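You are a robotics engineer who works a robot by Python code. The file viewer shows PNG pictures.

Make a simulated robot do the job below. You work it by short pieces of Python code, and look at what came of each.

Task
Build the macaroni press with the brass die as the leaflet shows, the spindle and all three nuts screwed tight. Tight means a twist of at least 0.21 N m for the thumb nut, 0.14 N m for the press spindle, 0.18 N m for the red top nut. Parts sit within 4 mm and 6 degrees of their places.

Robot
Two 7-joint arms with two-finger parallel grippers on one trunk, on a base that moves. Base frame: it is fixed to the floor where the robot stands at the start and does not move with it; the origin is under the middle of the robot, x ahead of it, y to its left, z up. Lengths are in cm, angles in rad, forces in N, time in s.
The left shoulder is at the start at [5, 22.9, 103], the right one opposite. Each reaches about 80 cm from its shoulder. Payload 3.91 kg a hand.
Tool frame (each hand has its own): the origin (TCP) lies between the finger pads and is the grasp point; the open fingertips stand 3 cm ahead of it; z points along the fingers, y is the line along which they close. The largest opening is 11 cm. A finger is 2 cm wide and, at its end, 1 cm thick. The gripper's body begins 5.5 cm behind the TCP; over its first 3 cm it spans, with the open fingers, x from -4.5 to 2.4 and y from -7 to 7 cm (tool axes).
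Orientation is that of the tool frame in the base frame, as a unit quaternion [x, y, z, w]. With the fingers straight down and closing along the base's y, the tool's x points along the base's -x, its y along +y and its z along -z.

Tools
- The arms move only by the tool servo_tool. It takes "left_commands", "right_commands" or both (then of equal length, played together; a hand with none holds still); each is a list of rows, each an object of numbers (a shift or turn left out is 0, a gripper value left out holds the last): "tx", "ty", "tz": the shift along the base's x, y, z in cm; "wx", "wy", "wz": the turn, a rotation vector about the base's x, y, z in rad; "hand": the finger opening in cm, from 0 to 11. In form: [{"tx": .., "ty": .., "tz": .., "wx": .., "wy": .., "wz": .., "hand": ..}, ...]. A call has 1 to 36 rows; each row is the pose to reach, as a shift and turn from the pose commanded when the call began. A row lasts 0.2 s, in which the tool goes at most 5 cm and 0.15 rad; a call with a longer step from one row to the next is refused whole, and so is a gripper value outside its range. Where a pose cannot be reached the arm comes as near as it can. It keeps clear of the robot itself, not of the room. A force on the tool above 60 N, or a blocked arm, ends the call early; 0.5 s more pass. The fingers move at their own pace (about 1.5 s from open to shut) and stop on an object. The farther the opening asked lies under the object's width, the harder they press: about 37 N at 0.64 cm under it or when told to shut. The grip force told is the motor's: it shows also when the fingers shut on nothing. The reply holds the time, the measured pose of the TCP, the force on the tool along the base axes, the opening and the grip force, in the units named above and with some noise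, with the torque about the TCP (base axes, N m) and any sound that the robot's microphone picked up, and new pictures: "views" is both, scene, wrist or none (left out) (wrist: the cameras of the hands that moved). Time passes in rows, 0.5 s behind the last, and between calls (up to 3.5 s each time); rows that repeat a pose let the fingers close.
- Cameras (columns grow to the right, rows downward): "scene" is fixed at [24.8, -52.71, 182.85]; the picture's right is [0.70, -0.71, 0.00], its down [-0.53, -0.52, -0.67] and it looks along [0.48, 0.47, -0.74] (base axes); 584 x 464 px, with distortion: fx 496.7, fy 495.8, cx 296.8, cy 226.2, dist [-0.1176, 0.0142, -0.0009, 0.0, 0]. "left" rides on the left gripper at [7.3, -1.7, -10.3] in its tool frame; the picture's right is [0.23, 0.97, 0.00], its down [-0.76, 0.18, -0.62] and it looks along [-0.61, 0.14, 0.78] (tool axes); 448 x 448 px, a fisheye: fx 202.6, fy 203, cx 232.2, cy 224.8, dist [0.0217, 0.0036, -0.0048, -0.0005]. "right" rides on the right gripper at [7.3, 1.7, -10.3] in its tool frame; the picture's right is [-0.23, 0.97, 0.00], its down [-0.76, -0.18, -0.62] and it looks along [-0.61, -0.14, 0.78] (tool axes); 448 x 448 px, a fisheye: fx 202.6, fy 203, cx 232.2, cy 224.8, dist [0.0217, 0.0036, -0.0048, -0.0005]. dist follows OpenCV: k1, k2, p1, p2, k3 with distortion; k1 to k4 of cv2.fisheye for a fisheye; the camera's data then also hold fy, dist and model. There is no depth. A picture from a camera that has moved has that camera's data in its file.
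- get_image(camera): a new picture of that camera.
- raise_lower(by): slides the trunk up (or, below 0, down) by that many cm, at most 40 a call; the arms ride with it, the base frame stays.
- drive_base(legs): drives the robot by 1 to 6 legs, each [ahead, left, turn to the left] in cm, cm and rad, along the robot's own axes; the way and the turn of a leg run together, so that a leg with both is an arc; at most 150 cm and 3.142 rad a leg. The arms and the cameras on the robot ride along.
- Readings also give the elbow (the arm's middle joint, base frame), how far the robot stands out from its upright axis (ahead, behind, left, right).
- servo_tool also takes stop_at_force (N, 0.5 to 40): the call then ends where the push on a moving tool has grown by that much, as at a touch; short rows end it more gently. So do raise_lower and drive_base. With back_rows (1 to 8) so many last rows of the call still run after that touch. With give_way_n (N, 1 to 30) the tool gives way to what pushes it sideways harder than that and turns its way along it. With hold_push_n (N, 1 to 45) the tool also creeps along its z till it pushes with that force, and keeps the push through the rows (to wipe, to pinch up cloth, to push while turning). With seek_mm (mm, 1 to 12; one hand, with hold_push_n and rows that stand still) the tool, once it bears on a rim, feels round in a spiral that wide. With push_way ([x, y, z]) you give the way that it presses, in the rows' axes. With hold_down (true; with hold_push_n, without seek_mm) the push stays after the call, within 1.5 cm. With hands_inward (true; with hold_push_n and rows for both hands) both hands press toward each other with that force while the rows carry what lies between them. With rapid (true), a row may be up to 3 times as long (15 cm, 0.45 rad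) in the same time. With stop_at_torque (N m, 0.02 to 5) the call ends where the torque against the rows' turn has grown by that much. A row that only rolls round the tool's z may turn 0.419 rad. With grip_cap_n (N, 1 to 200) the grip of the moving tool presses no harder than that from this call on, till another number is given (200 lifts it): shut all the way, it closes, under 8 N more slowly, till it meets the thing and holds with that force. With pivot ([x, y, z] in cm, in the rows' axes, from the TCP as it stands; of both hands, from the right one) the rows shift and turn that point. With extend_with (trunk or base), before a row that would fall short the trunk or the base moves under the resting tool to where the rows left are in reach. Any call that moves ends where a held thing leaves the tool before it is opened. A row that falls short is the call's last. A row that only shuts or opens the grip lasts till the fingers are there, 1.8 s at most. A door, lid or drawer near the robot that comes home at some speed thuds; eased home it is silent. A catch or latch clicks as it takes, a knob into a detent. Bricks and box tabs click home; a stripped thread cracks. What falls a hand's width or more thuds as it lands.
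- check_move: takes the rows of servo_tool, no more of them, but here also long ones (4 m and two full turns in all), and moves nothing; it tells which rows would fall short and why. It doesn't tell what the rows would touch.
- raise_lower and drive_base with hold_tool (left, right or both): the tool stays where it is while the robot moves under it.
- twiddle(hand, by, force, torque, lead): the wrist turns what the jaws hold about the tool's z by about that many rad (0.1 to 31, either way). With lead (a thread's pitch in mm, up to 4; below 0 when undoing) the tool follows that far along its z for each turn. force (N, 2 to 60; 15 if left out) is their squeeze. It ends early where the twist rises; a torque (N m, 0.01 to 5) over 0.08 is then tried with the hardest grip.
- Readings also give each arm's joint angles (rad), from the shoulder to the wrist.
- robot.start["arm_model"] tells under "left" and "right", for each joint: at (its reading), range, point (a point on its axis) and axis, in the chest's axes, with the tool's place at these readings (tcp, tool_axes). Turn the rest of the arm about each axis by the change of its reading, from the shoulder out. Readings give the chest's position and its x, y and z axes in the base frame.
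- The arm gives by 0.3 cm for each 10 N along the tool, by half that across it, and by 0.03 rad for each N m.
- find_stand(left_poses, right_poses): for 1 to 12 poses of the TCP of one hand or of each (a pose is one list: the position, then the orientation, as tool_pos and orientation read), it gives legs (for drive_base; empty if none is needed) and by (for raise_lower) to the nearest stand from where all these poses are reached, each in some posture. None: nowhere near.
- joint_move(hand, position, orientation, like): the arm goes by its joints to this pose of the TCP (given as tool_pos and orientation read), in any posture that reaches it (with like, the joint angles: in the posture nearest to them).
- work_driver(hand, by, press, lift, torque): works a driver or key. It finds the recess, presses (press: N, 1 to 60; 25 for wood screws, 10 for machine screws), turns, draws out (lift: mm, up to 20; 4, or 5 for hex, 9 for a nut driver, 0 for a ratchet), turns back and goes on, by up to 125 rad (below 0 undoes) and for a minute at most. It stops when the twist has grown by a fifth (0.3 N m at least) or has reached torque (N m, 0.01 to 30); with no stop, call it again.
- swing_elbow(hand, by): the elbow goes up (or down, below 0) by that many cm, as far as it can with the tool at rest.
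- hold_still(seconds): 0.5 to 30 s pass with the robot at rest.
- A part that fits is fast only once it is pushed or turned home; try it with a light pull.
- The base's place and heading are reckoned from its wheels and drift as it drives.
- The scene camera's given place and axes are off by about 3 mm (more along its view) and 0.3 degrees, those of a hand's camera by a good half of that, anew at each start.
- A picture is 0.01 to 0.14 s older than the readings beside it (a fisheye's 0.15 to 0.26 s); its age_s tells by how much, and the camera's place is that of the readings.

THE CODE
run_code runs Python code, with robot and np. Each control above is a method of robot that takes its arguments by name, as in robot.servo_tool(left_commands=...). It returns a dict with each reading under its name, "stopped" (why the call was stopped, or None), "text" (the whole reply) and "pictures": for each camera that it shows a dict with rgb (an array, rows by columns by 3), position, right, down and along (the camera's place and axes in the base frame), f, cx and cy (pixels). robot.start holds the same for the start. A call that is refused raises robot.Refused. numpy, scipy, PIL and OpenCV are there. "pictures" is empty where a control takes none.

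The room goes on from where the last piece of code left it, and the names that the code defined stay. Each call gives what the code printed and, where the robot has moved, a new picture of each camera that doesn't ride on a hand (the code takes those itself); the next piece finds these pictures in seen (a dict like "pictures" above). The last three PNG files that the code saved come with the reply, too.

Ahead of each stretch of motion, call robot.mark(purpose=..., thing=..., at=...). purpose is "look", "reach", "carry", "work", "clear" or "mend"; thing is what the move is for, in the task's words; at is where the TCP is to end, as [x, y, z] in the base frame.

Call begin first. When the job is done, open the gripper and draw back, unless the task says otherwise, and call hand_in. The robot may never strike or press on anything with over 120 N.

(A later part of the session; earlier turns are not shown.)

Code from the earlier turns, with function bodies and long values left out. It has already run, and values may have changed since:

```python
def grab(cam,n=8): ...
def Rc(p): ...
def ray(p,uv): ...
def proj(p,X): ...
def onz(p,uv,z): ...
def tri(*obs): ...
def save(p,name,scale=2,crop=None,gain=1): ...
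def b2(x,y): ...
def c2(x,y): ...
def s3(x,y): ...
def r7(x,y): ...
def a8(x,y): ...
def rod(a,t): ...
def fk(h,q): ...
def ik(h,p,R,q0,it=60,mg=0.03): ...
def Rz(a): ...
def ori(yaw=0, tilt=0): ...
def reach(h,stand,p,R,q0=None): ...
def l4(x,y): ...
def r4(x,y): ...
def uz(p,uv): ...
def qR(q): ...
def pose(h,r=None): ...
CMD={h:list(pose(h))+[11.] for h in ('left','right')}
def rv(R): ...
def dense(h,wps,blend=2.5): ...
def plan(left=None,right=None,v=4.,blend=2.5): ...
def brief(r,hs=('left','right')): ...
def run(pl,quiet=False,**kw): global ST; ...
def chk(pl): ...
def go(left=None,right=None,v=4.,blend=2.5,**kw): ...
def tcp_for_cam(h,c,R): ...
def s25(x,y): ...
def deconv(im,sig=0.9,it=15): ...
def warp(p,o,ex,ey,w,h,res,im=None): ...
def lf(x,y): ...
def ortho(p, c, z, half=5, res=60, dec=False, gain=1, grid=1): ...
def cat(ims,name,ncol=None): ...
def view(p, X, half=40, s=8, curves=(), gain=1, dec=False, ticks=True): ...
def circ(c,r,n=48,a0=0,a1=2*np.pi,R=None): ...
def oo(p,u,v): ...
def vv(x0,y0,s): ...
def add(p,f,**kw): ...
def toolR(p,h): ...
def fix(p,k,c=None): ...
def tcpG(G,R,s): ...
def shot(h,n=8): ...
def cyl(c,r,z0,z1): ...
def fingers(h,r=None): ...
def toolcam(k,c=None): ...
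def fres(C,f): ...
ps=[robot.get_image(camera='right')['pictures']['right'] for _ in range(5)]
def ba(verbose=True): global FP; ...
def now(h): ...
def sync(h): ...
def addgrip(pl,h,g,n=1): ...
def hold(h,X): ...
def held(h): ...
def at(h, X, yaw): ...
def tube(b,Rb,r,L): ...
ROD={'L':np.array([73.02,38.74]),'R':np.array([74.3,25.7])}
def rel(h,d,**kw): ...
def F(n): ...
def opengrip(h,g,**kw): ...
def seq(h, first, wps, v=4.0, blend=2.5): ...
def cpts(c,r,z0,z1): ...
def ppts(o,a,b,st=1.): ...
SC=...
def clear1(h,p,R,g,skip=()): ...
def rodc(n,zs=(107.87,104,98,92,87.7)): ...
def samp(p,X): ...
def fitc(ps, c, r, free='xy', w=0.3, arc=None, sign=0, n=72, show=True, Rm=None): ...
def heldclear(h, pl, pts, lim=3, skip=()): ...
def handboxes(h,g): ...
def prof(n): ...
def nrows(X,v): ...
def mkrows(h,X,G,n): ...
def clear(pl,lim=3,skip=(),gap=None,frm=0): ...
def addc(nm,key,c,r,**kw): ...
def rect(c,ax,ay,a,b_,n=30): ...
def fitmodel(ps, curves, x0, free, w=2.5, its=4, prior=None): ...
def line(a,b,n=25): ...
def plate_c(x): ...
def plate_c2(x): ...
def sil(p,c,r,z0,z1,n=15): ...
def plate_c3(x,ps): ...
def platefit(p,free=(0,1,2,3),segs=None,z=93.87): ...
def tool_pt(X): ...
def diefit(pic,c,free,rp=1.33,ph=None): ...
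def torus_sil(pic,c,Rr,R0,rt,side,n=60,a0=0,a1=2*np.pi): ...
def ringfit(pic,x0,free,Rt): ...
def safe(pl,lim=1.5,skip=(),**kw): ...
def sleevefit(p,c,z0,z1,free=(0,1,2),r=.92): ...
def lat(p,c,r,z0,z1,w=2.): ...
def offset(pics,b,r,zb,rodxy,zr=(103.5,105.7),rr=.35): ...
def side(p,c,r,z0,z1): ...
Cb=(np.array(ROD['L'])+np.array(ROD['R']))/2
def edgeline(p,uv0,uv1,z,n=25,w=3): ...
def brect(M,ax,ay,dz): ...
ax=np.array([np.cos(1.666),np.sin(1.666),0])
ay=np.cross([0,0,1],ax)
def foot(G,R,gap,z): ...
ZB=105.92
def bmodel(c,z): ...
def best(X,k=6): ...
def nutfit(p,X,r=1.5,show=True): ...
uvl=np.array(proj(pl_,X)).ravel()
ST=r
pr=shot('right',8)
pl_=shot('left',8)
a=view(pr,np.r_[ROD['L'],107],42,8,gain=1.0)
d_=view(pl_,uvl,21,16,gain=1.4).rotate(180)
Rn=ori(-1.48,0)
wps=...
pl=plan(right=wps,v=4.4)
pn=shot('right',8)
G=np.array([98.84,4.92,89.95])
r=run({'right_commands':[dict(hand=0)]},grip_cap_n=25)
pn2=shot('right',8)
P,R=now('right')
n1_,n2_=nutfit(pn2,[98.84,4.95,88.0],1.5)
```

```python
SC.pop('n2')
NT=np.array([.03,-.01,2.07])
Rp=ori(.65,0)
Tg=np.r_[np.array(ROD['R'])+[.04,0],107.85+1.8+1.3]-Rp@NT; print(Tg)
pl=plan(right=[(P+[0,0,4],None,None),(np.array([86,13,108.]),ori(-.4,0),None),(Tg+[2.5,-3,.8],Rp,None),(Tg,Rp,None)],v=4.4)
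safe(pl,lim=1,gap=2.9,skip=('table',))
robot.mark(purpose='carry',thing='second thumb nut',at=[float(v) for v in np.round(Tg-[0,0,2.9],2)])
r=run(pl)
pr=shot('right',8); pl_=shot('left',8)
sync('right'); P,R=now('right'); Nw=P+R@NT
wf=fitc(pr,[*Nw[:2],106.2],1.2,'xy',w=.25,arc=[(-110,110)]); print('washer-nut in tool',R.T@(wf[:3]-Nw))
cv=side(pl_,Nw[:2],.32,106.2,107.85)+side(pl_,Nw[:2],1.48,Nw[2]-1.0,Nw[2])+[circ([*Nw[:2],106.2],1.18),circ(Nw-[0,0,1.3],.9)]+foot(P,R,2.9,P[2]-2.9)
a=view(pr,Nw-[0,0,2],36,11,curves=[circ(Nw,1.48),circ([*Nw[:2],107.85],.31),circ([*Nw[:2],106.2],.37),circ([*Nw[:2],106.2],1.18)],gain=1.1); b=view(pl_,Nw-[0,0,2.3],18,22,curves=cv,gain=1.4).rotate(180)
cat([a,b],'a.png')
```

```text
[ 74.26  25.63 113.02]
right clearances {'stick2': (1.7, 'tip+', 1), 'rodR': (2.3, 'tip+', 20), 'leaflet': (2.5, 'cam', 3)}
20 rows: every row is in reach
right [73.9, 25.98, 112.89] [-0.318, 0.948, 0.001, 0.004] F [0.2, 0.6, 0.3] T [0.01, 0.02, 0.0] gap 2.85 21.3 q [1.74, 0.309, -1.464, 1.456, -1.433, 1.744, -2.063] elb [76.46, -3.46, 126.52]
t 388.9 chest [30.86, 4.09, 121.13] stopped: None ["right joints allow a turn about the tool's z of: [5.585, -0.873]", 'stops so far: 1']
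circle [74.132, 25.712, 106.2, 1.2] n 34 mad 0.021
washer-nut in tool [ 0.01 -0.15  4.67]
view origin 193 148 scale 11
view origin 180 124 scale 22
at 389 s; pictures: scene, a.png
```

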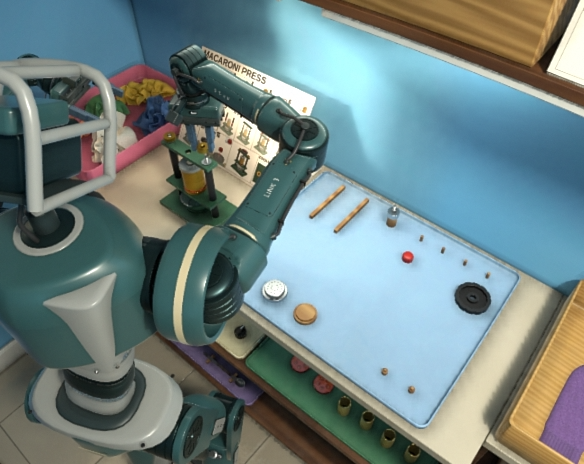

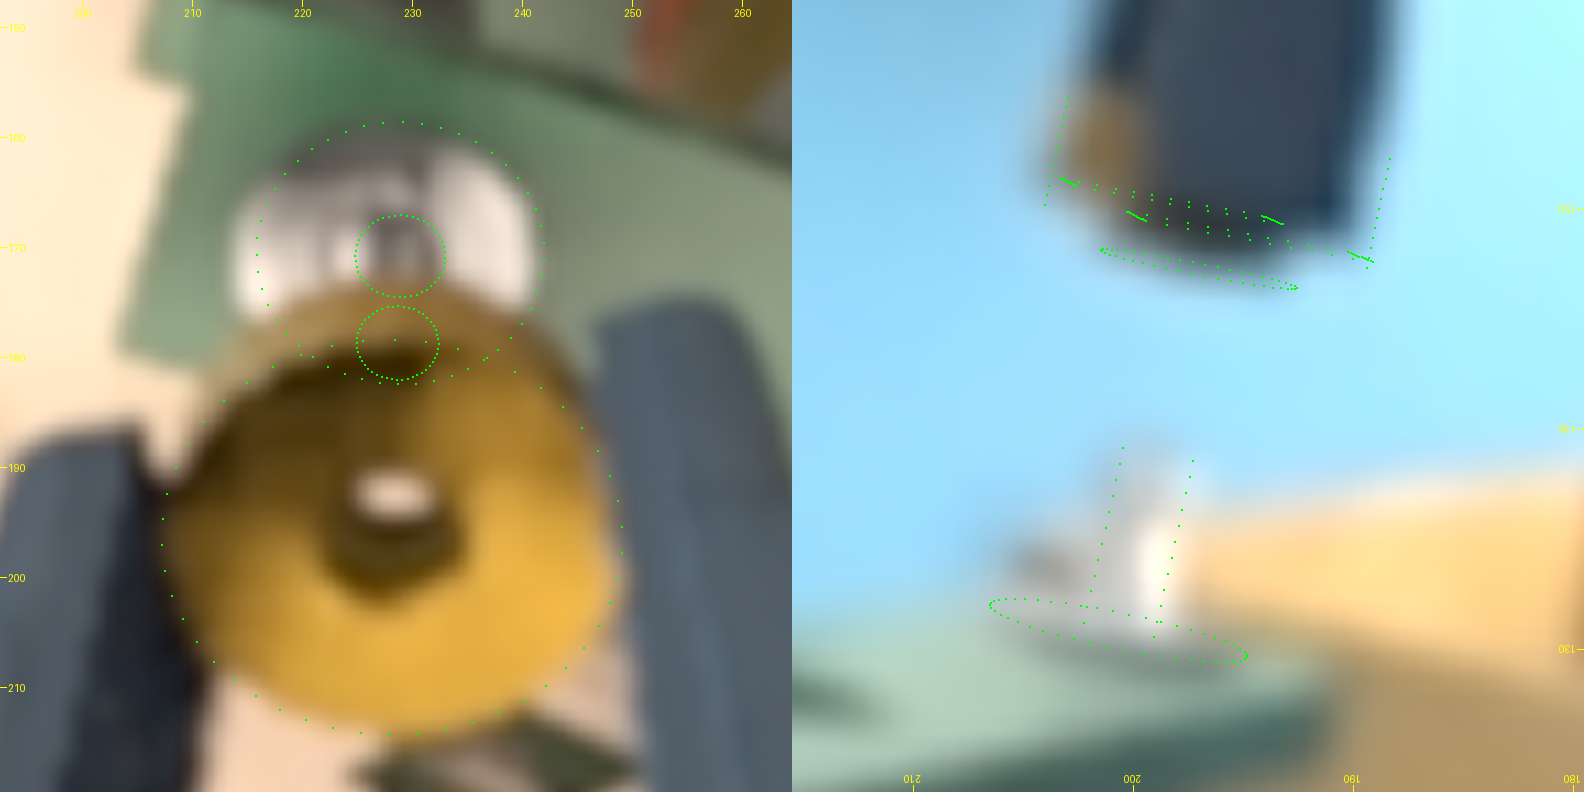

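```python
d=-.12*R[:,1]; d[2]=0
r=run(plan(right=[rel('right',d+[0,0,-1.0]),rel('right',d+[0,0,-3.2])],v=.35,blend=0),stop_at_force=3.5)
pr=shot('right',8)
sync('right'); P,R=now('right'); Nw=P+R@NT; print(P,Nw)
view(pr,Nw-[0,0,.5],30,12,curves=[circ(Nw,1.48),circ([*Nw[:2],107.85],.31)],gain=1.1).save('a.png')
```

```text
right [74.01, 25.86, 111.16] [-0.317, 0.948, 0.0, 0.002] F [-0.7, -0.7, 0.5] T [-0.06, 0.01, 0.03] gap 2.85 21.1 q [1.71, 0.323, -1.478, 1.475, -1.456, 1.717, -2.061] elb [76.41, -3.86, 125.3]
t 391.2 chest [30.86, 4.08, 121.13] stopped: stopped in row 9 (right hand): the force on the tool changed by as much as was asked; the commanded pose now lies on the row's line, as far along as the tool got ["right joints allow a turn about the tool's z of: [5.061, -0.873]", 'stops so far: 1', "stopped in row 9 (right hand): the force on the tool changed by as much as was asked; the commanded pose now lies on the row's line, as far along as the tool got"]
[ 74.32  25.69 111.33] [ 74.31  25.66 109.26]
view origin 198 164 scale 12
at 391 s; pictures: scene, a.png
```

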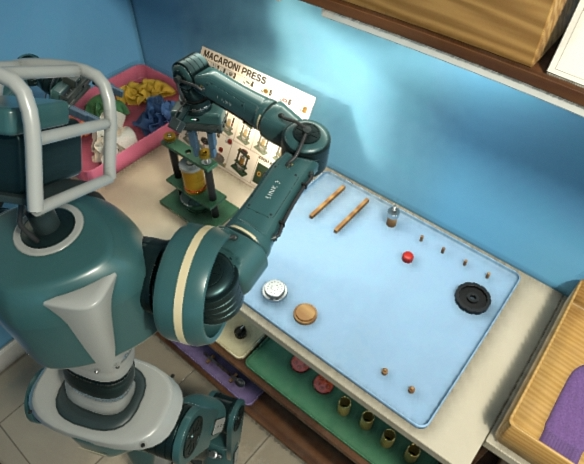

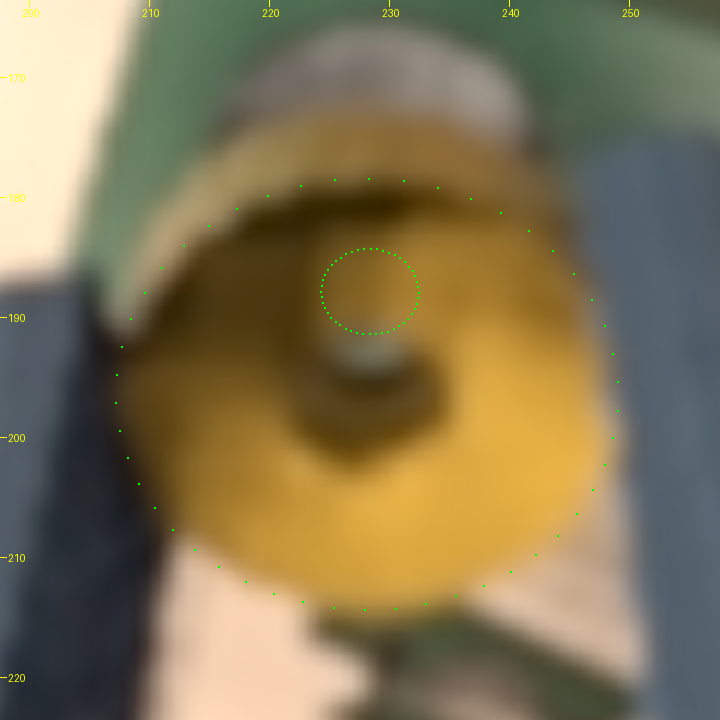

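```python
pl_=shot('left',8)
wf=fitc(pr,[*Nw[:2],106.2],1.2,'xy',w=.25,arc=[(-75,75)]); print('washer-nut in tool',R.T@(wf[:3]-Nw))
cv=side(pl_,Nw[:2],.32,106.2,107.85)+side(pl_,Nw[:2],1.48,Nw[2]-1.0,Nw[2])+[circ([*Nw[:2],106.2],1.18),circ(Nw-[0,0,1.3],.9)]+foot(P,R,2.9,P[2]-2.9)
def bm(c,z=ZB):
    c4=[np.r_[c,z]+sx*8.44*ax+sy*1.68*ay for sx,sy in ((1,1),(1,-1),(-1,-1),(-1,1),(1,1))]
    return [np.linspace(c4[i],c4[i+1],60) for i in range(4)]
a=view(pr,Nw-[0,0,2.5],36,11,curves=[circ(Nw,1.48),circ([*Nw[:2],106.2],1.18)]+bm(Nw[:2]+6.55*ax[:2]),gain=1.1); b=view(pl_,Nw-[0,0,1.5],18,22,curves=cv,gain=1.2).rotate(180)
cat([a,b],'a.png')
```

```text
circle [74.356, 25.717, 106.2, 1.2] n 29 mad 0.021
washer-nut in tool [-0.05  0.03  3.06]
view origin 193 145 scale 11
view origin 182 121 scale 22
at 391 s; pictures: a.png
```

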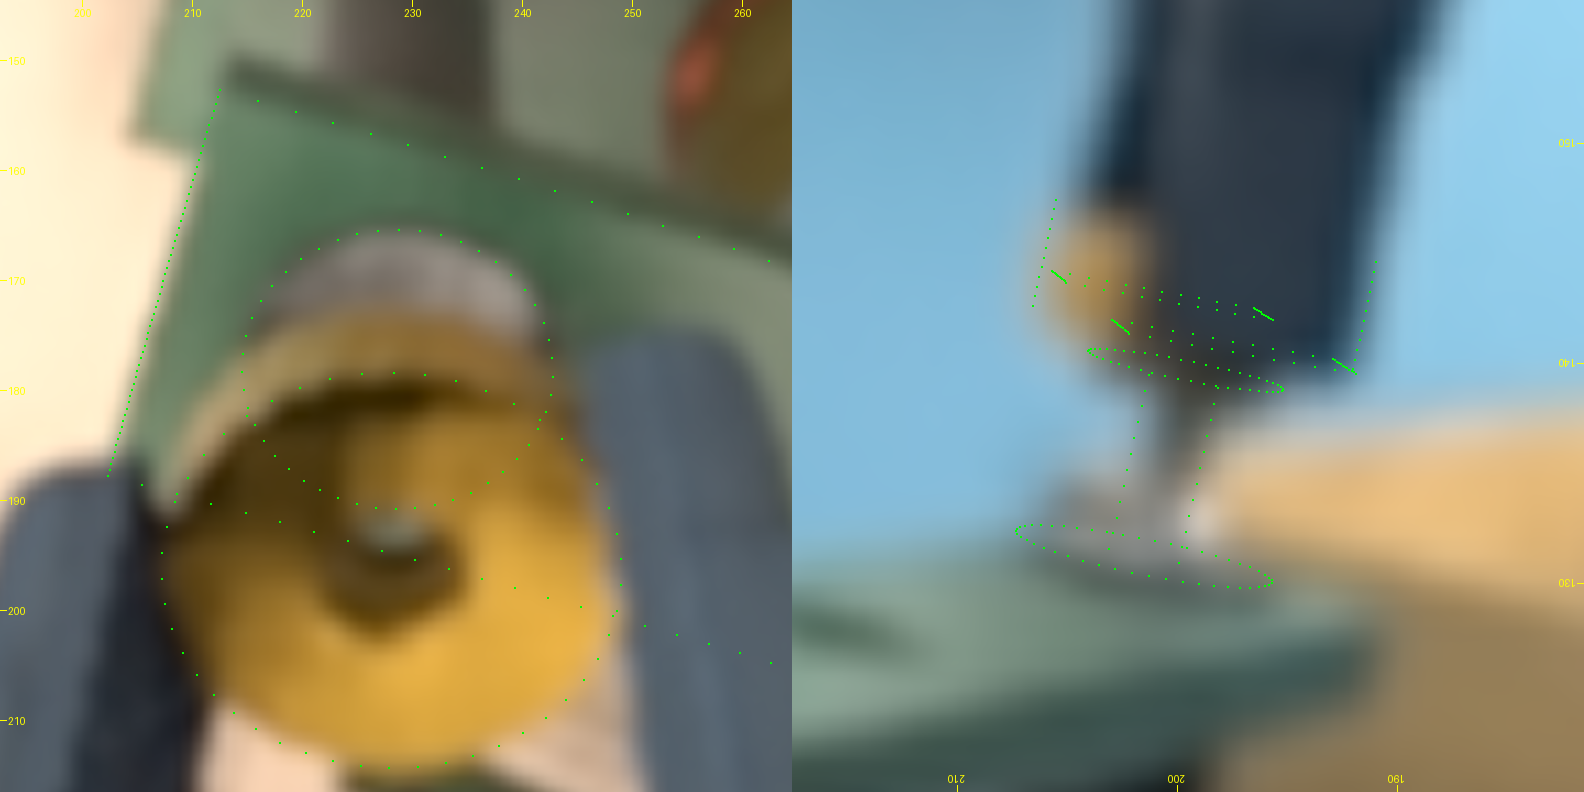

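```python
d=.06*R[:,0]; 
r=run({'right_commands':[dict(tx=float(d[0]),ty=float(d[1]))]*3},hold_push_n=5,seek_mm=2,push_way=[0,0,-1])
pr=shot('right',8)
sync('right'); P,R=now('right'); Nw=P+R@NT; print(P,Nw)
view(pr,Nw-[0,0,.5],30,12,curves=[circ(Nw,1.48),circ([*Nw[:2],107.85],.31)],gain=1.1).save('a.png')
```

```text
right [74.1, 25.77, 110.24] [-0.318, 0.948, 0.0, 0.003] F [0.3, -0.2, -0.2] T [-0.02, -0.01, -0.05] gap 2.85 21.6 q [1.695, 0.33, -1.487, 1.489, -1.47, 1.702, -2.059] elb [76.65, -3.97, 124.94]
t 394.1 chest [30.86, 4.09, 121.12] stopped: stopped in row 3 (right hand): it sank and bears again, or is held from two sides; the commanded pose is now the measured one ['left_mean force: [-0.24, 0.14, -0.16]', 'right_mean force: [0.63, -0.83, 2.28]', "right joints allow a turn about the tool's z of: [5.061, -0.873]", 'the right tool went since the first touch: [0.04, -0.06, -0.94]', 'stops so far: 1', 'stopped in row 3 (right hand): it sank and bears again, or is held from two sides; the commanded pose is now the measured one']
[ 74.35  25.65 110.2 ] [ 74.35  25.63 108.13]
view origin 198 164 scale 12
at 394 s; pictures: scene, a.png
```

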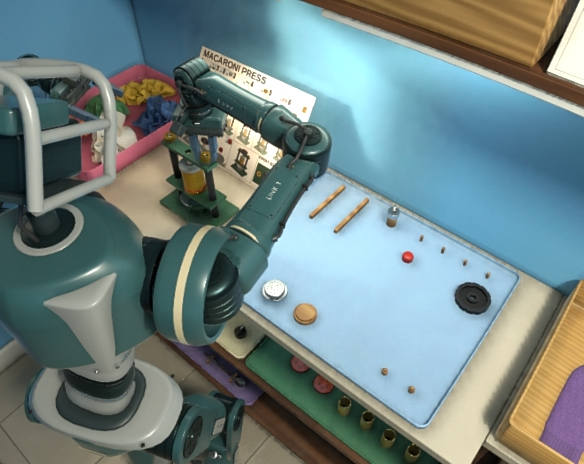

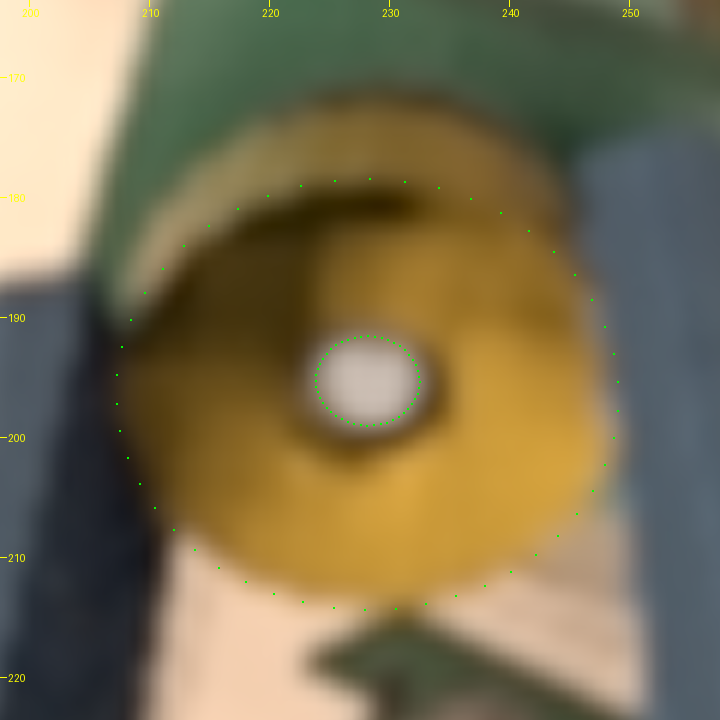

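```python
robot.mark(purpose='work',thing='second thumb nut',at=[74.25,25.65,109.6])
def brief(r,h='right'): print(r['time_s'],r[h+'_tool_pos'],'F',r[h+'_wrist_force'],'T',r[h+'_ft_torque'],'gap',r[h+'_finger_gap'],'q7',r[h+'_joint angles'][6],r['stopped'],[l for l in r['text'].split('\n') if 'sound' in l or 'heard' in l or 'microphone' in l])
def fwd(a,lead=0,close=False,**kw):
    global ST
    n=int(np.ceil(a/.4)); rows=([dict(hand=0)] if close else [])+[dict(wz=-float(t),tz=-float(t)*lead/10/(2*np.pi)) for t in np.linspace(0,a,n+1)[1:]]
    ST=robot.servo_tool(right_commands=rows,**kw); brief(ST); return ST
def back(a,gap,dz=0,d=(0,0)):
    global ST
    n=int(np.ceil(a/.4)); rows=[dict(hand=gap)]+[dict(wz=float(t),tz=dz*float(t)/a,tx=d[0]*float(t)/a,ty=d[1]*float(t)/a) for t in np.linspace(0,a,n+1)[1:]]
    ST=robot.servo_tool(right_commands=rows); brief(ST); return ST
r=fwd(4.75,hold_push_n=4,stop_at_torque=.12)
if r['stopped'] is None:
    back(4.75,3.7,.05)
    r=fwd(4.75,1.5,close=True,stop_at_torque=.12)
pr=shot('right',8); sync('right'); P,R=now('right'); Nw=P+R@NT; print(P,Nw)
view(pr,Nw-[0,0,.5],30,12,curves=[circ(Nw,1.48),circ([*Nw[:2],107.85],.31)],gain=1.0).save('a.png')
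```

```text
397.3 [74.17, 25.77, 110.0] F [1.1, 0.0, 3.4] T [-0.01, 0.04, 0.05] gap 2.85 q7 2.67 None []
400.6 [74.15, 25.76, 110.01] F [0.2, -0.1, 0.7] T [-0.01, -0.08, -0.02] gap 3.65 q7 -2.061 None []
404.1 [74.27, 25.8, 109.74] F [-1.5, -2.8, 0.6] T [-0.03, -0.01, 0.04] gap 2.84 q7 2.676 None []
[ 74.12  25.66 109.99] [ 74.13  25.66 107.92]
view origin 198 164 scale 12
at 404 s; pictures: scene, a.png
```

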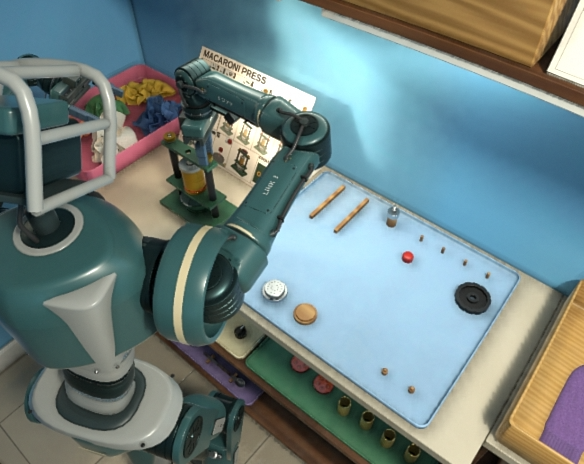

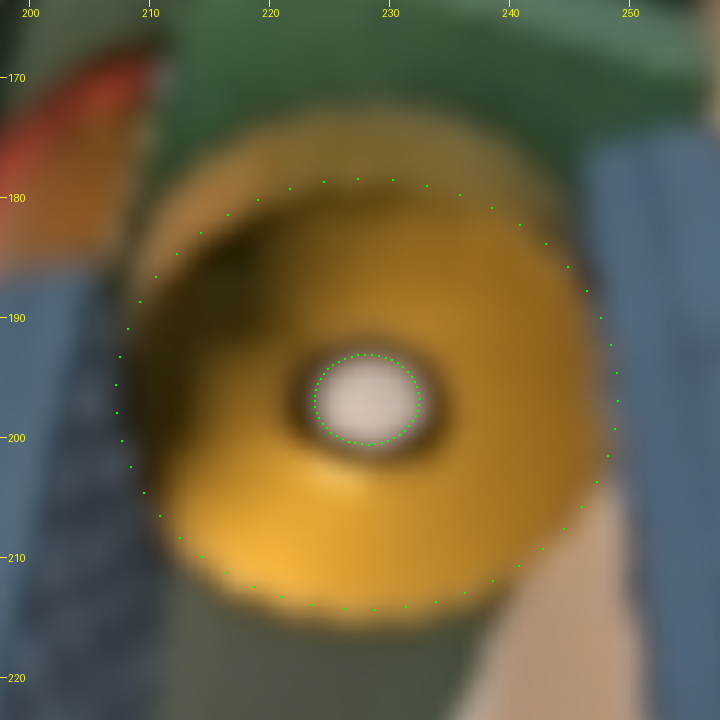

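```python
ok=True
for i in range(2):
    back(4.75,3.7,0,(-.015,-.025) if i==0 else (0,0))
    r=fwd(4.75,1.5,close=True,stop_at_torque=.12)
    if r['stopped']: ok=False; break
if ok:
    back(4.0,3.7)
    r=robot.twiddle(hand='right',by=14,force=15,torque=.3,lead=1.5); ST=r
    print('\n'.join(l for l in r['text'].split('\n') if not l.startswith(('left','chest','stands','trunk'))))
pr=shot('right',8); pl_=shot('left',8)
sync('right'); P,R=now('right'); CMD['right'][2]=r['right_finger_gap']; print(P)
a=view(pr,np.r_[ROD['R'],107],42,8,gain=1.0)
d_=view(pl_,np.r_[Cb,106.5],42,8,gain=1.3).rotate(180)
cat([a,d_],'a.png',2)
```

```text
407.4 [74.3, 25.67, 110.02] F [-0.5, 0.6, 0.1] T [0.0, 0.01, -0.01] gap 3.66 q7 -2.061 None []
410.9 [74.18, 25.7, 109.61] F [-1.2, 2.2, -0.8] T [0.02, 0.0, 0.04] gap 2.84 q7 2.679 None []
414.2 [74.24, 25.82, 109.74] F [-0.9, 0.1, 0.5] T [0.0, -0.02, 0.0] gap 3.64 q7 -2.058 None []
417.5 [74.15, 25.71, 109.74] F [1.7, 0.9, 2.2] T [-0.02, 0.0, 0.0] gap 2.87 q7 2.677 None []
420.4 [74.22, 25.74, 109.68] F [0.5, -0.1, 0.4] T [0.0, 0.01, 0.02] gap 3.65 q7 -1.309 None []
time_s: 469.9
right_tool_pos: [74.26, 25.74, 109.49]
right_orientation: [0.94, 0.341, 0.005, -0.001]
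right_wrist_force: [-0.5, 0.6, -0.4]
right_mean force: [-0.05, 0.22, 0.12]
right_ft_torque: [0.0, 0.02, -0.02]
right_finger_gap: 4.55
right_finger_force: 0.1
right_joint angles: [1.632, 0.33, -1.431, 1.499, -1.532, 1.73, 1.037]
right_elbow: [76.85, -3.85, 123.33]
robot x, y, heading: [31.25, 3.97, 0.556]
stops so far: 1
fingers rolled: 11.711
strokes: 6
stopped: the twist at the wrist rose to the torque asked for
[ 74.13  25.59 109.56]
view origin 187 152 scale 8
view origin 173 89 scale 8
at 470 s; pictures: scene, a.png
```

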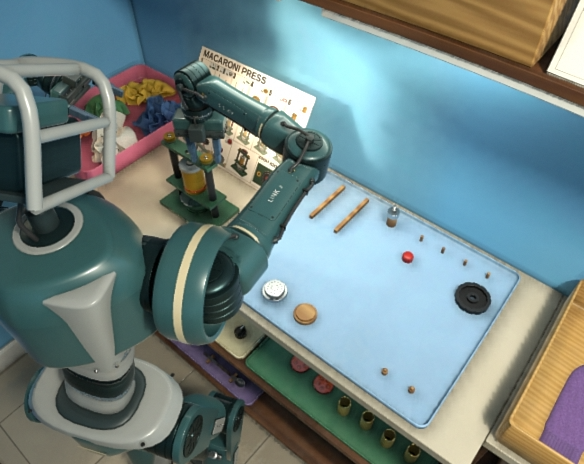

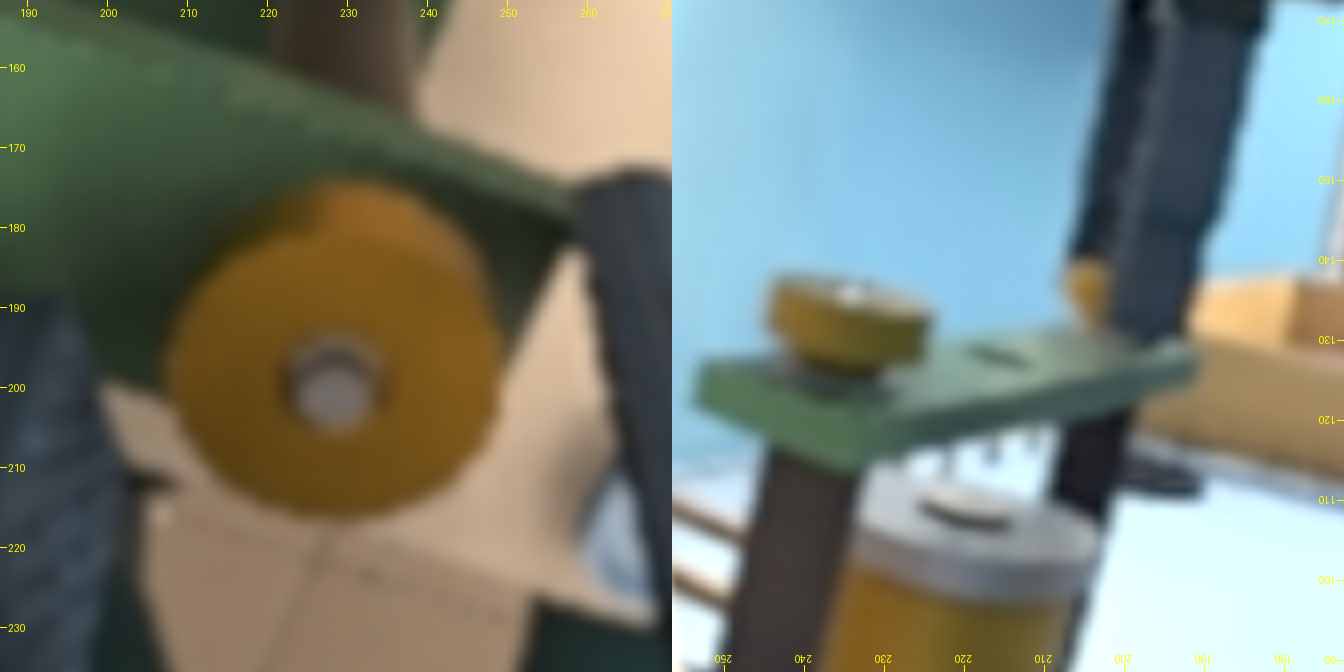

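```python
SC['nutR']=cpts(ROD['R'],1.5,106.2,107.6)
SP=np.array([105.0,-8.55,90.5]); WH=np.array([100.0,-36.62,87.7]); RN=np.array([98.4,-18.5,87.8])
for X in (SP,WH,RN):
    print(X)
    for c in best(X,8): print('  ',c)
ks=[c[1] for c in best(SP,8)]
cat([view(F(k),SP,int(max(25,1000/np.linalg.norm(F(k)['position']-SP))),max(1,int(400/(2*max(25,1000/np.linalg.norm(F(k)['position']-SP)))))) for k in ks],'a.png',4)
```

```text
[105.    -8.55  90.5 ]
   (10.6, 'R28', array([267.,  88.]), array([104.,  -7., 101.]))
   (14.1, 'R5', array([353., 159.]), array([ 93., -14.,  95.]))
   (16.0, 'R27', array([254.,  86.]), array([104.,  -7., 106.]))
   (17.0, 'R9', array([427., 145.]), array([ 94., -20.,  95.]))
   (17.9, 'R4', array([328., 139.]), array([ 90., -14.,  98.]))
   (20.0, 'R8', array([392., 131.]), array([ 90., -20.,  98.]))
   (21.5, 'R55', array([420., 238.]), array([ 88.,   1., 100.]))
   (22.1, 'R40', array([ 49., 104.]), array([107., -24., 106.]))
[100.   -36.62  87.7 ]
   (14.9, 'R51', array([130.,  48.]), array([ 96., -30., 100.]))
   (17.4, 'R48', array([88., 92.]), array([ 94., -26., 100.]))
   (18.4, 'R50', array([156.,  55.]), array([ 93., -29., 103.]))
   (18.7, 'R9', array([ 37., 184.]), array([ 94., -20.,  95.]))
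   (20.9, 'R47', array([114.,  83.]), array([ 92., -25., 103.]))
   (21.4, 'R8', array([ 68., 160.]), array([ 90., -20.,  98.]))
   (22.7, 'R40', array([328., 188.]), array([107., -24., 106.]))
   (24.4, 'R5', array([ 20., 205.]), array([ 93., -14.,  95.]))
[ 98.4 -18.5  87.8]
   (8.7, 'R9', array([284.,  37.]), array([ 94., -20.,  95.]))
   (9.8, 'R5', array([143.,  97.]), array([ 93., -14.,  95.]))
   (12.8, 'R8', array([268.,  56.]), array([ 90., -20.,  98.]))
   (14.0, 'R4', array([174.,  91.]), array([ 90., -14.,  98.]))
   (18.4, 'R28', array([313., 226.]), array([104.,  -7., 101.]))
   (20.6, 'R40', array([153., 168.]), array([107., -24., 106.]))
   (22.5, 'R27', array([296., 194.]), array([104.,  -7., 106.]))
   (24.8, 'R39', array([164., 152.]), array([107., -25., 110.]))
view origin 173 -6 scale 2
view origin 282 88 scale 2
view origin 192 24 scale 3
view origin 369 87 scale 3
view origin 273 84 scale 3
view origin 342 81 scale 3
view origin 374 192 scale 4
view origin 4 59 scale 4
at 470 s; pictures: a.png
```

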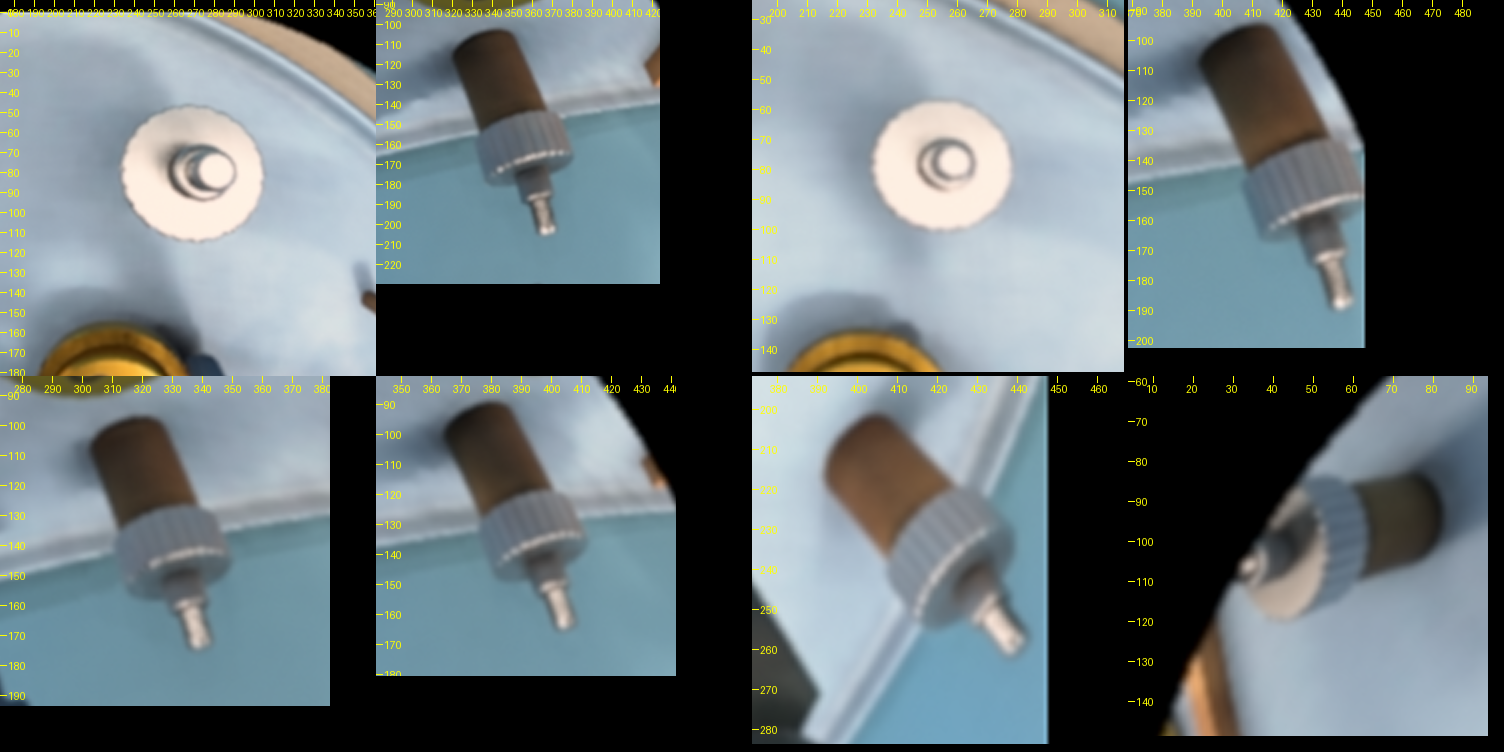

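```python
for z in (91.0,91.2,91.4):
    print(z); fitc(F('R28'),[105.0,-8.55,z],1.55,'xyr',w=.3); fitc(F('R27'),[105.0,-8.55,z],1.55,'xyr',w=.3)
c=np.array([105.0,-8.55])
def spm(c,dz=0): return [circ([*c,86.7+dz],1.25),circ([*c,89.9+dz],1.55),circ([*c,91.3+dz],1.55),circ([*c,91.3+dz],.55),circ([*c,92.3+dz],.55),circ([*c,93.6+dz],.3)]
cat([view(F('R5'),SP,62,6,curves=spm(c),gain=1.3),view(F('R55'),SP,38,10,curves=spm(c),gain=1.2)],'a.png')
```

```text
91.0
circle [105.359, -8.393, 91.0, 1.603] n 72 mad 0.012
circle [105.455, -8.334, 91.0, 1.583] n 72 mad 0.011
91.2
circle [105.334, -8.366, 91.2, 1.571] n 72 mad 0.013
circle [105.437, -8.319, 91.2, 1.562] n 72 mad 0.011
91.4
circle [105.309, -8.339, 91.4, 1.539] n 72 mad 0.012
circle [105.419, -8.306, 91.4, 1.541] n 72 mad 0.011
view origin 291 97 scale 6
view origin 382 200 scale 10
at 470 s; pictures: a.png
```

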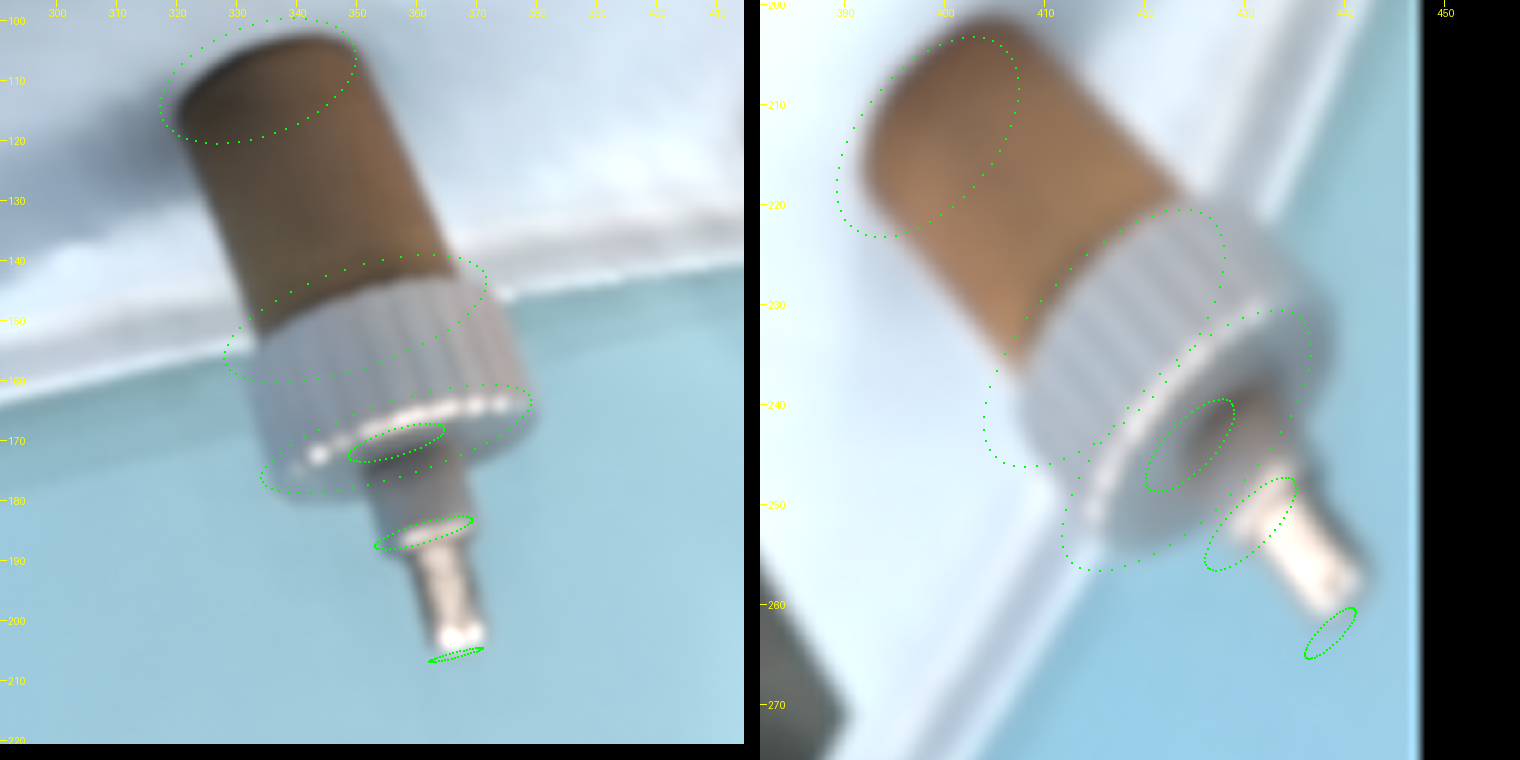

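```python
P,R,_=CMD['right']
print(np.arctan2(-R[1,0],-R[0,0]))
Rs=ori(.15,0)
wps=[(P+[0,0,3.2],None,None),(np.array([86,12,112.]),ori(-1.5,0),None),(np.array([99,-4,103.]),ori(-.2,0),None),(np.array([105.35,-8.33,97.8]),Rs,4.6)]
pl=plan(right=wps,v=4.4)
SC['spindle']=np.vstack([cpts([105.35,-8.33],1.55,86.7,91.4),cpts([105.35,-8.33],.55,91.4,93.6)])
safe(pl,lim=.5)
print(robot.check_move(right_commands=pl['right_commands'][-1:]+[dict(pl['right_commands'][-1],tz=pl['right_commands'][-1]['tz']-4.6)])['text'])
```

```text
-2.4472163514167073
right clearances {'nutR': (0.8, 'tip-', 1), 'bridge': (1.0, 'tip+', 1), 'rodR': (1.7, 'tip-', 3), 'wall': (1.8, 'motor', 22), 'spindle': (2.1, 'tip-', 22), 'lgR': (2.5, 'tip+', 1)}
22 rows: every row is in reach
every row is in reach
at 470 s; pictures: scene
```

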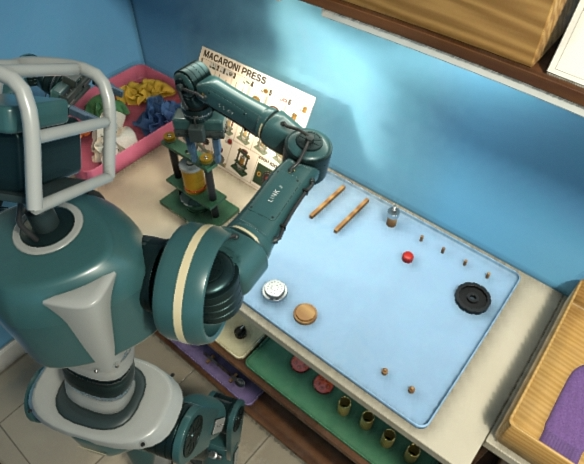

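```python
print([np.round(onz(F('R5'),uv,86.4),1) for uv in ((296,163),(410,142.5))],[np.round(onz(F('R55'),uv,86.4),1) for uv in ((402,272),(444,203))])
print(SC['wall'][:,0].min(), SC['wall'][np.abs(SC['wall'][:,1]+8)<2][:,0].min())
```

```text
[array([114.7, -10.7,  86.4]), array([113.6,   4.6,  86.4])] [array([113.2, -19.7,  86.4]), array([113.6,  -7.3,  86.4])]
102.8170302045672 111.66349677781815
at 470 s; pictures: none, as the robot has not moved
```

```python
robot.mark(purpose='reach',thing='press spindle',at=[105.35,-8.33,93.3])
r=run(pl)
ps=shot('right',8); sync('right'); P,R=now('right')
s1,s2=nutfit(ps,[105.35,-8.33,91.4],1.54); print(P, R.T@(s1[:3]-P), R.T@(s2[:3]-P))
c=s2[:2]
def spm(c,dz=0): return [circ([*c,90.05+dz],1.54),circ([*c,91.4+dz],1.54),circ([*c,91.4+dz],.55),circ([*c,92.35+dz],.55),circ([*c,93.55+dz],.3)]
view(ps,s2[:3],40,11,curves=spm(c)).save('a.png')
```

```text
Traceback (most recent call last):
  File "code163", line 2, in <module>
    r=run(pl)
  File "code11", line 57, in run
    if not quiet: brief(r,hs)
                  ~~~~~^^^^^^
  File "code157", line 2, in brief
    def brief(r,h='right'): print(r['time_s'],r[h+'_tool_pos'],'F',r[h+'_wrist_force'],'T',r[h+'_ft_torque'],'gap',r[h+'_finger_gap'],'q7',r[h+'_joint angles'][6],r['stopped'],[l for l in r['text'].split('\n') if 'sound' in l or 'heard' in l or 'microphone' in l])
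                                                ~^~~~~~~~~~~~
TypeError: can only concatenate list (not "str") to list
at 475 s; pictures: scene
```

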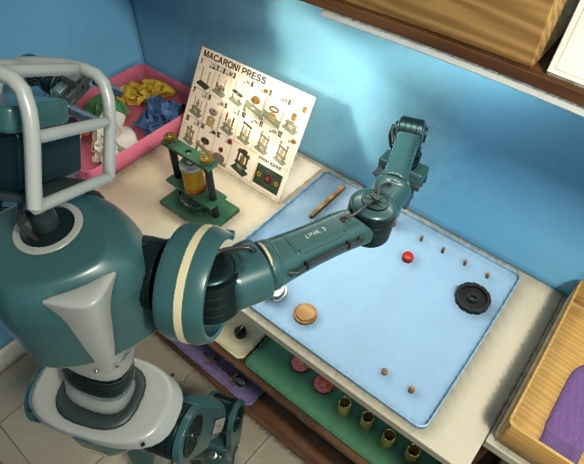

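```python
def brief(r,hs='right'):
    for h in ([hs] if isinstance(hs,str) else hs):
        print(h,r[h+'_tool_pos'],r[h+'_orientation'],'F',r[h+'_wrist_force'],'T',r[h+'_ft_torque'],'gap',r[h+'_finger_gap'],r[h+'_finger_force'],'q',r[h+'_joint angles'])
    known=('time_s','left_tool','left_ori','left_wrist','left_ft','left_fing','left_joint','left_elb','right_tool','right_ori','right_wrist','right_ft','right_fing','right_joint a','right_elb','trunk','robot x','stands','chest','stops so','left_mean','stopped')
    print(' t',r['time_s'],'stopped:',r['stopped'],[l for l in r['text'].split('\n') if not l.startswith(known)])
brief(ST); print(CMD['right'][0],CMD['right'][2])
ps=shot('right',8); sync('right'); P,R=now('right')
s1,s2=nutfit(ps,[105.35,-8.33,91.4],1.54); print(P, R.T@(s1[:3]-P), R.T@(s2[:3]-P))
c=s2[:2]
def spm(c,dz=0): return [circ([*c,90.05+dz],1.54),circ([*c,91.4+dz],1.54),circ([*c,91.4+dz],.55),circ([*c,92.35+dz],.55),circ([*c,93.55+dz],.3)]
view(ps,s2[:3],40,11,curves=spm(c)).save('a.png')
```

```text
right [105.4, -8.17, 97.46] [-0.077, 0.997, 0.001, -0.001] F [0.4, 0.0, -0.9] T [0.01, -0.02, 0.03] gap 4.55 0.1 q [1.421, 0.826, -1.422, 0.714, -1.663, 1.52, -2.854]
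 t 474.7 stopped: None ["right joints allow a turn about the tool's z of: [5.76, 0.0]"]
[105.35  -8.33  97.8 ] 4.6
circle [105.603, -8.475, 91.4, 1.547] n 38 mad 0.011
circle [105.612, -8.475, 91.4, 1.54] n 38 mad 0.01
[105.48  -8.23  97.61] [-0.08 -0.27  6.21] [-0.09 -0.27  6.21]
view origin 186 135 scale 11
at 475 s; pictures: a.png
```

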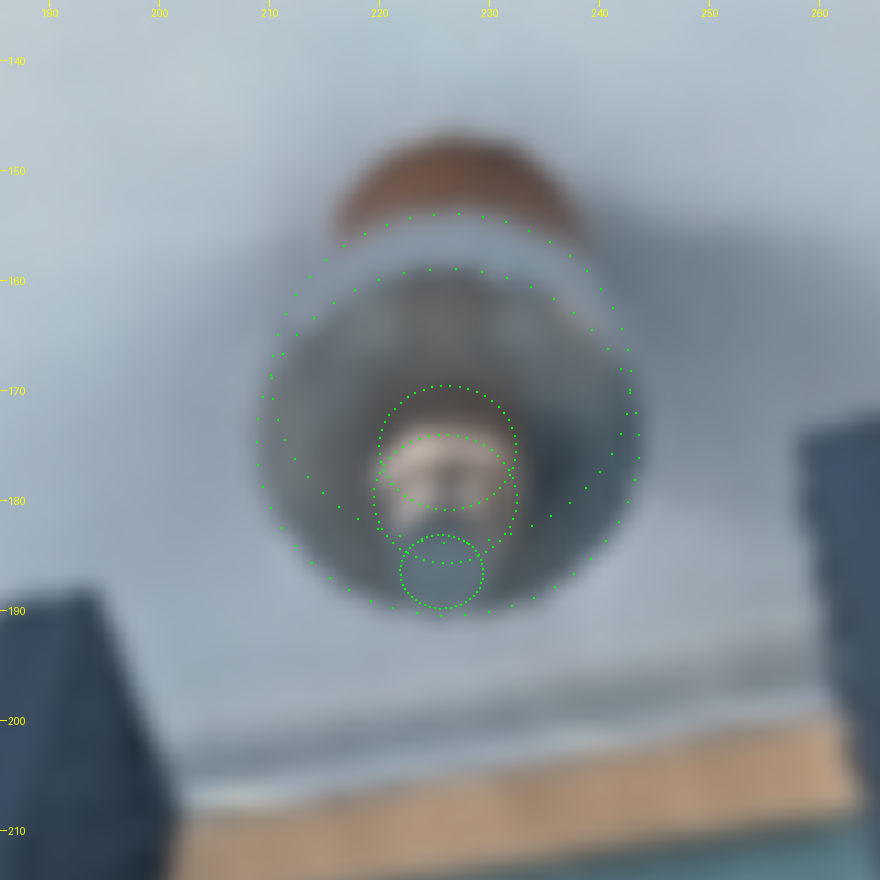

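```python
G=np.array([105.58,-8.47,93.3])
pl=plan(right=[(G+[0,0,2.2],Rs,4.2),(G,Rs,4.2)],v=1.5,blend=0); print(chk(pl))
r=run(pl,stop_at_force=5)
ps=shot('right',8); sync('right'); P,R=now('right')
s1,s2=nutfit(ps,s2[:3],1.54); print(P, R.T@(s1[:3]-P), R.T@(s2[:3]-P))
view(ps,s2[:3],40,11,curves=spm(s2[:2])).save('a.png')
```

```text
5 rows: every row is in reach
None
right [105.62, -8.31, 93.43] [-0.076, 0.997, 0.0, 0.0] F [0.5, -0.7, -0.6] T [-0.01, 0.0, -0.01] gap 4.16 0.0 q [1.347, 0.787, -1.422, 0.637, -1.656, 1.438, -2.892]
 t 476.9 stopped: None ["right joints allow a turn about the tool's z of: [5.76, 0.0]"]
circle [105.399, -8.256, 91.4, 1.568] n 36 mad 0.015
circle [105.445, -8.256, 91.4, 1.54] n 36 mad 0.017
[105.66  -8.48  93.53] [0.22 0.27 2.13] [0.18 0.26 2.13]
view origin 191 154 scale 11
at 477 s; pictures: scene, a.png
```

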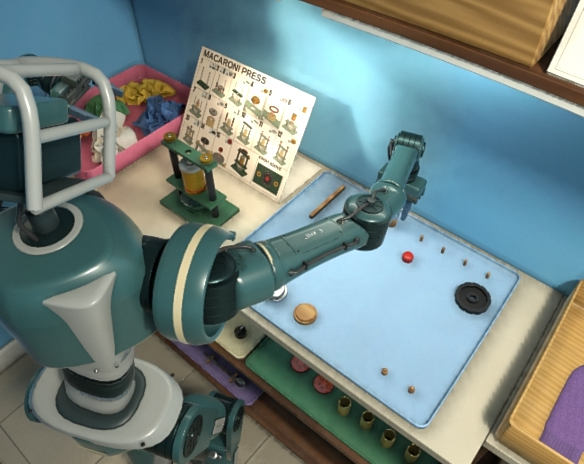

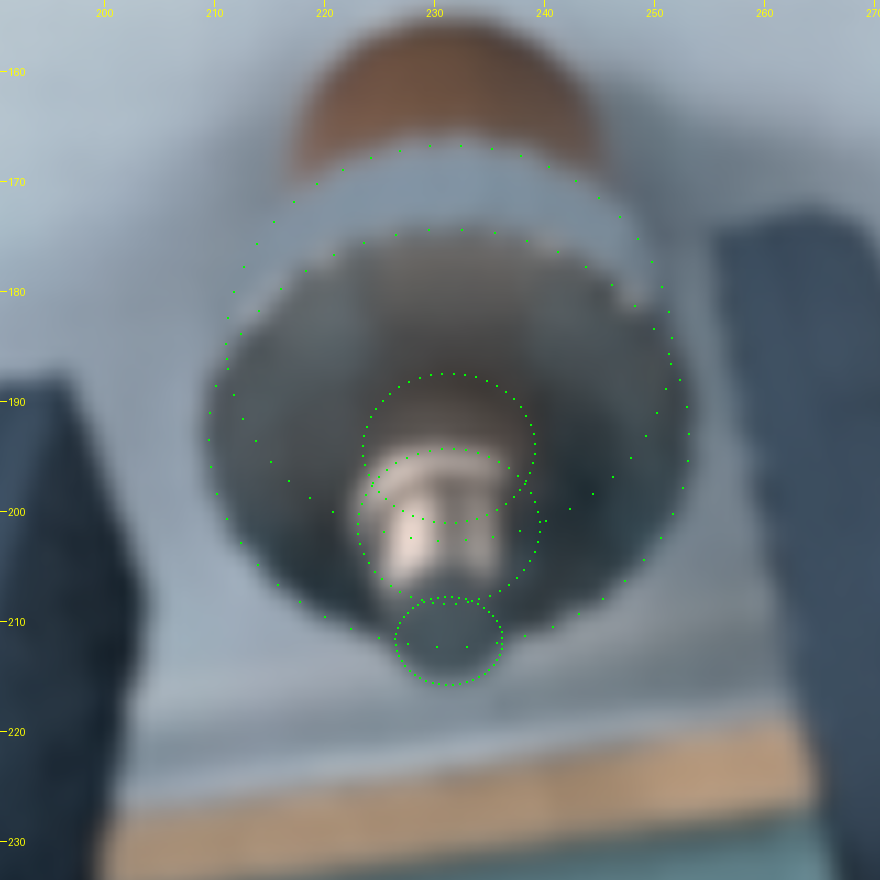

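```python
d=.17*R[:,0]+.22*R[:,1]; 
row=dict(tx=float(d[0]),ty=float(d[1]),tz=-.13)
r=run({'right_commands':[row,row,dict(row,hand=0)]},grip_cap_n=25)
ps=shot('right',8); sync('right'); P,R=now('right')
s1,s2=nutfit(ps,s2[:3],1.55); print(P, R.T@(s1[:3]-P), R.T@(s2[:3]-P))
view(ps,s2[:3],40,11,curves=spm(s2[:2])).save('a.png')
```

```text
right [105.36, -8.06, 93.25] [-0.076, 0.997, 0.0, 0.0] F [0.8, 0.4, 0.0] T [0.0, -0.02, 0.01] gap 3.1 21.6 q [1.344, 0.794, -1.422, 0.66, -1.656, 1.436, -2.876]
 t 478.2 stopped: None ['right_mean force: [-0.06, 0.12, 0.17]', "right joints allow a turn about the tool's z of: [5.76, 0.0]"]
circle [105.483, -8.201, 91.4, 1.48] n 29 mad 0.016
circle [105.386, -8.209, 91.4, 1.55] n 31 mad 0.012
[105.45  -8.21  93.26] [-0.03  0.01  1.86] [0.06 0.01 1.86]
view origin 188 158 scale 11
at 478 s; pictures: scene, a.png
```

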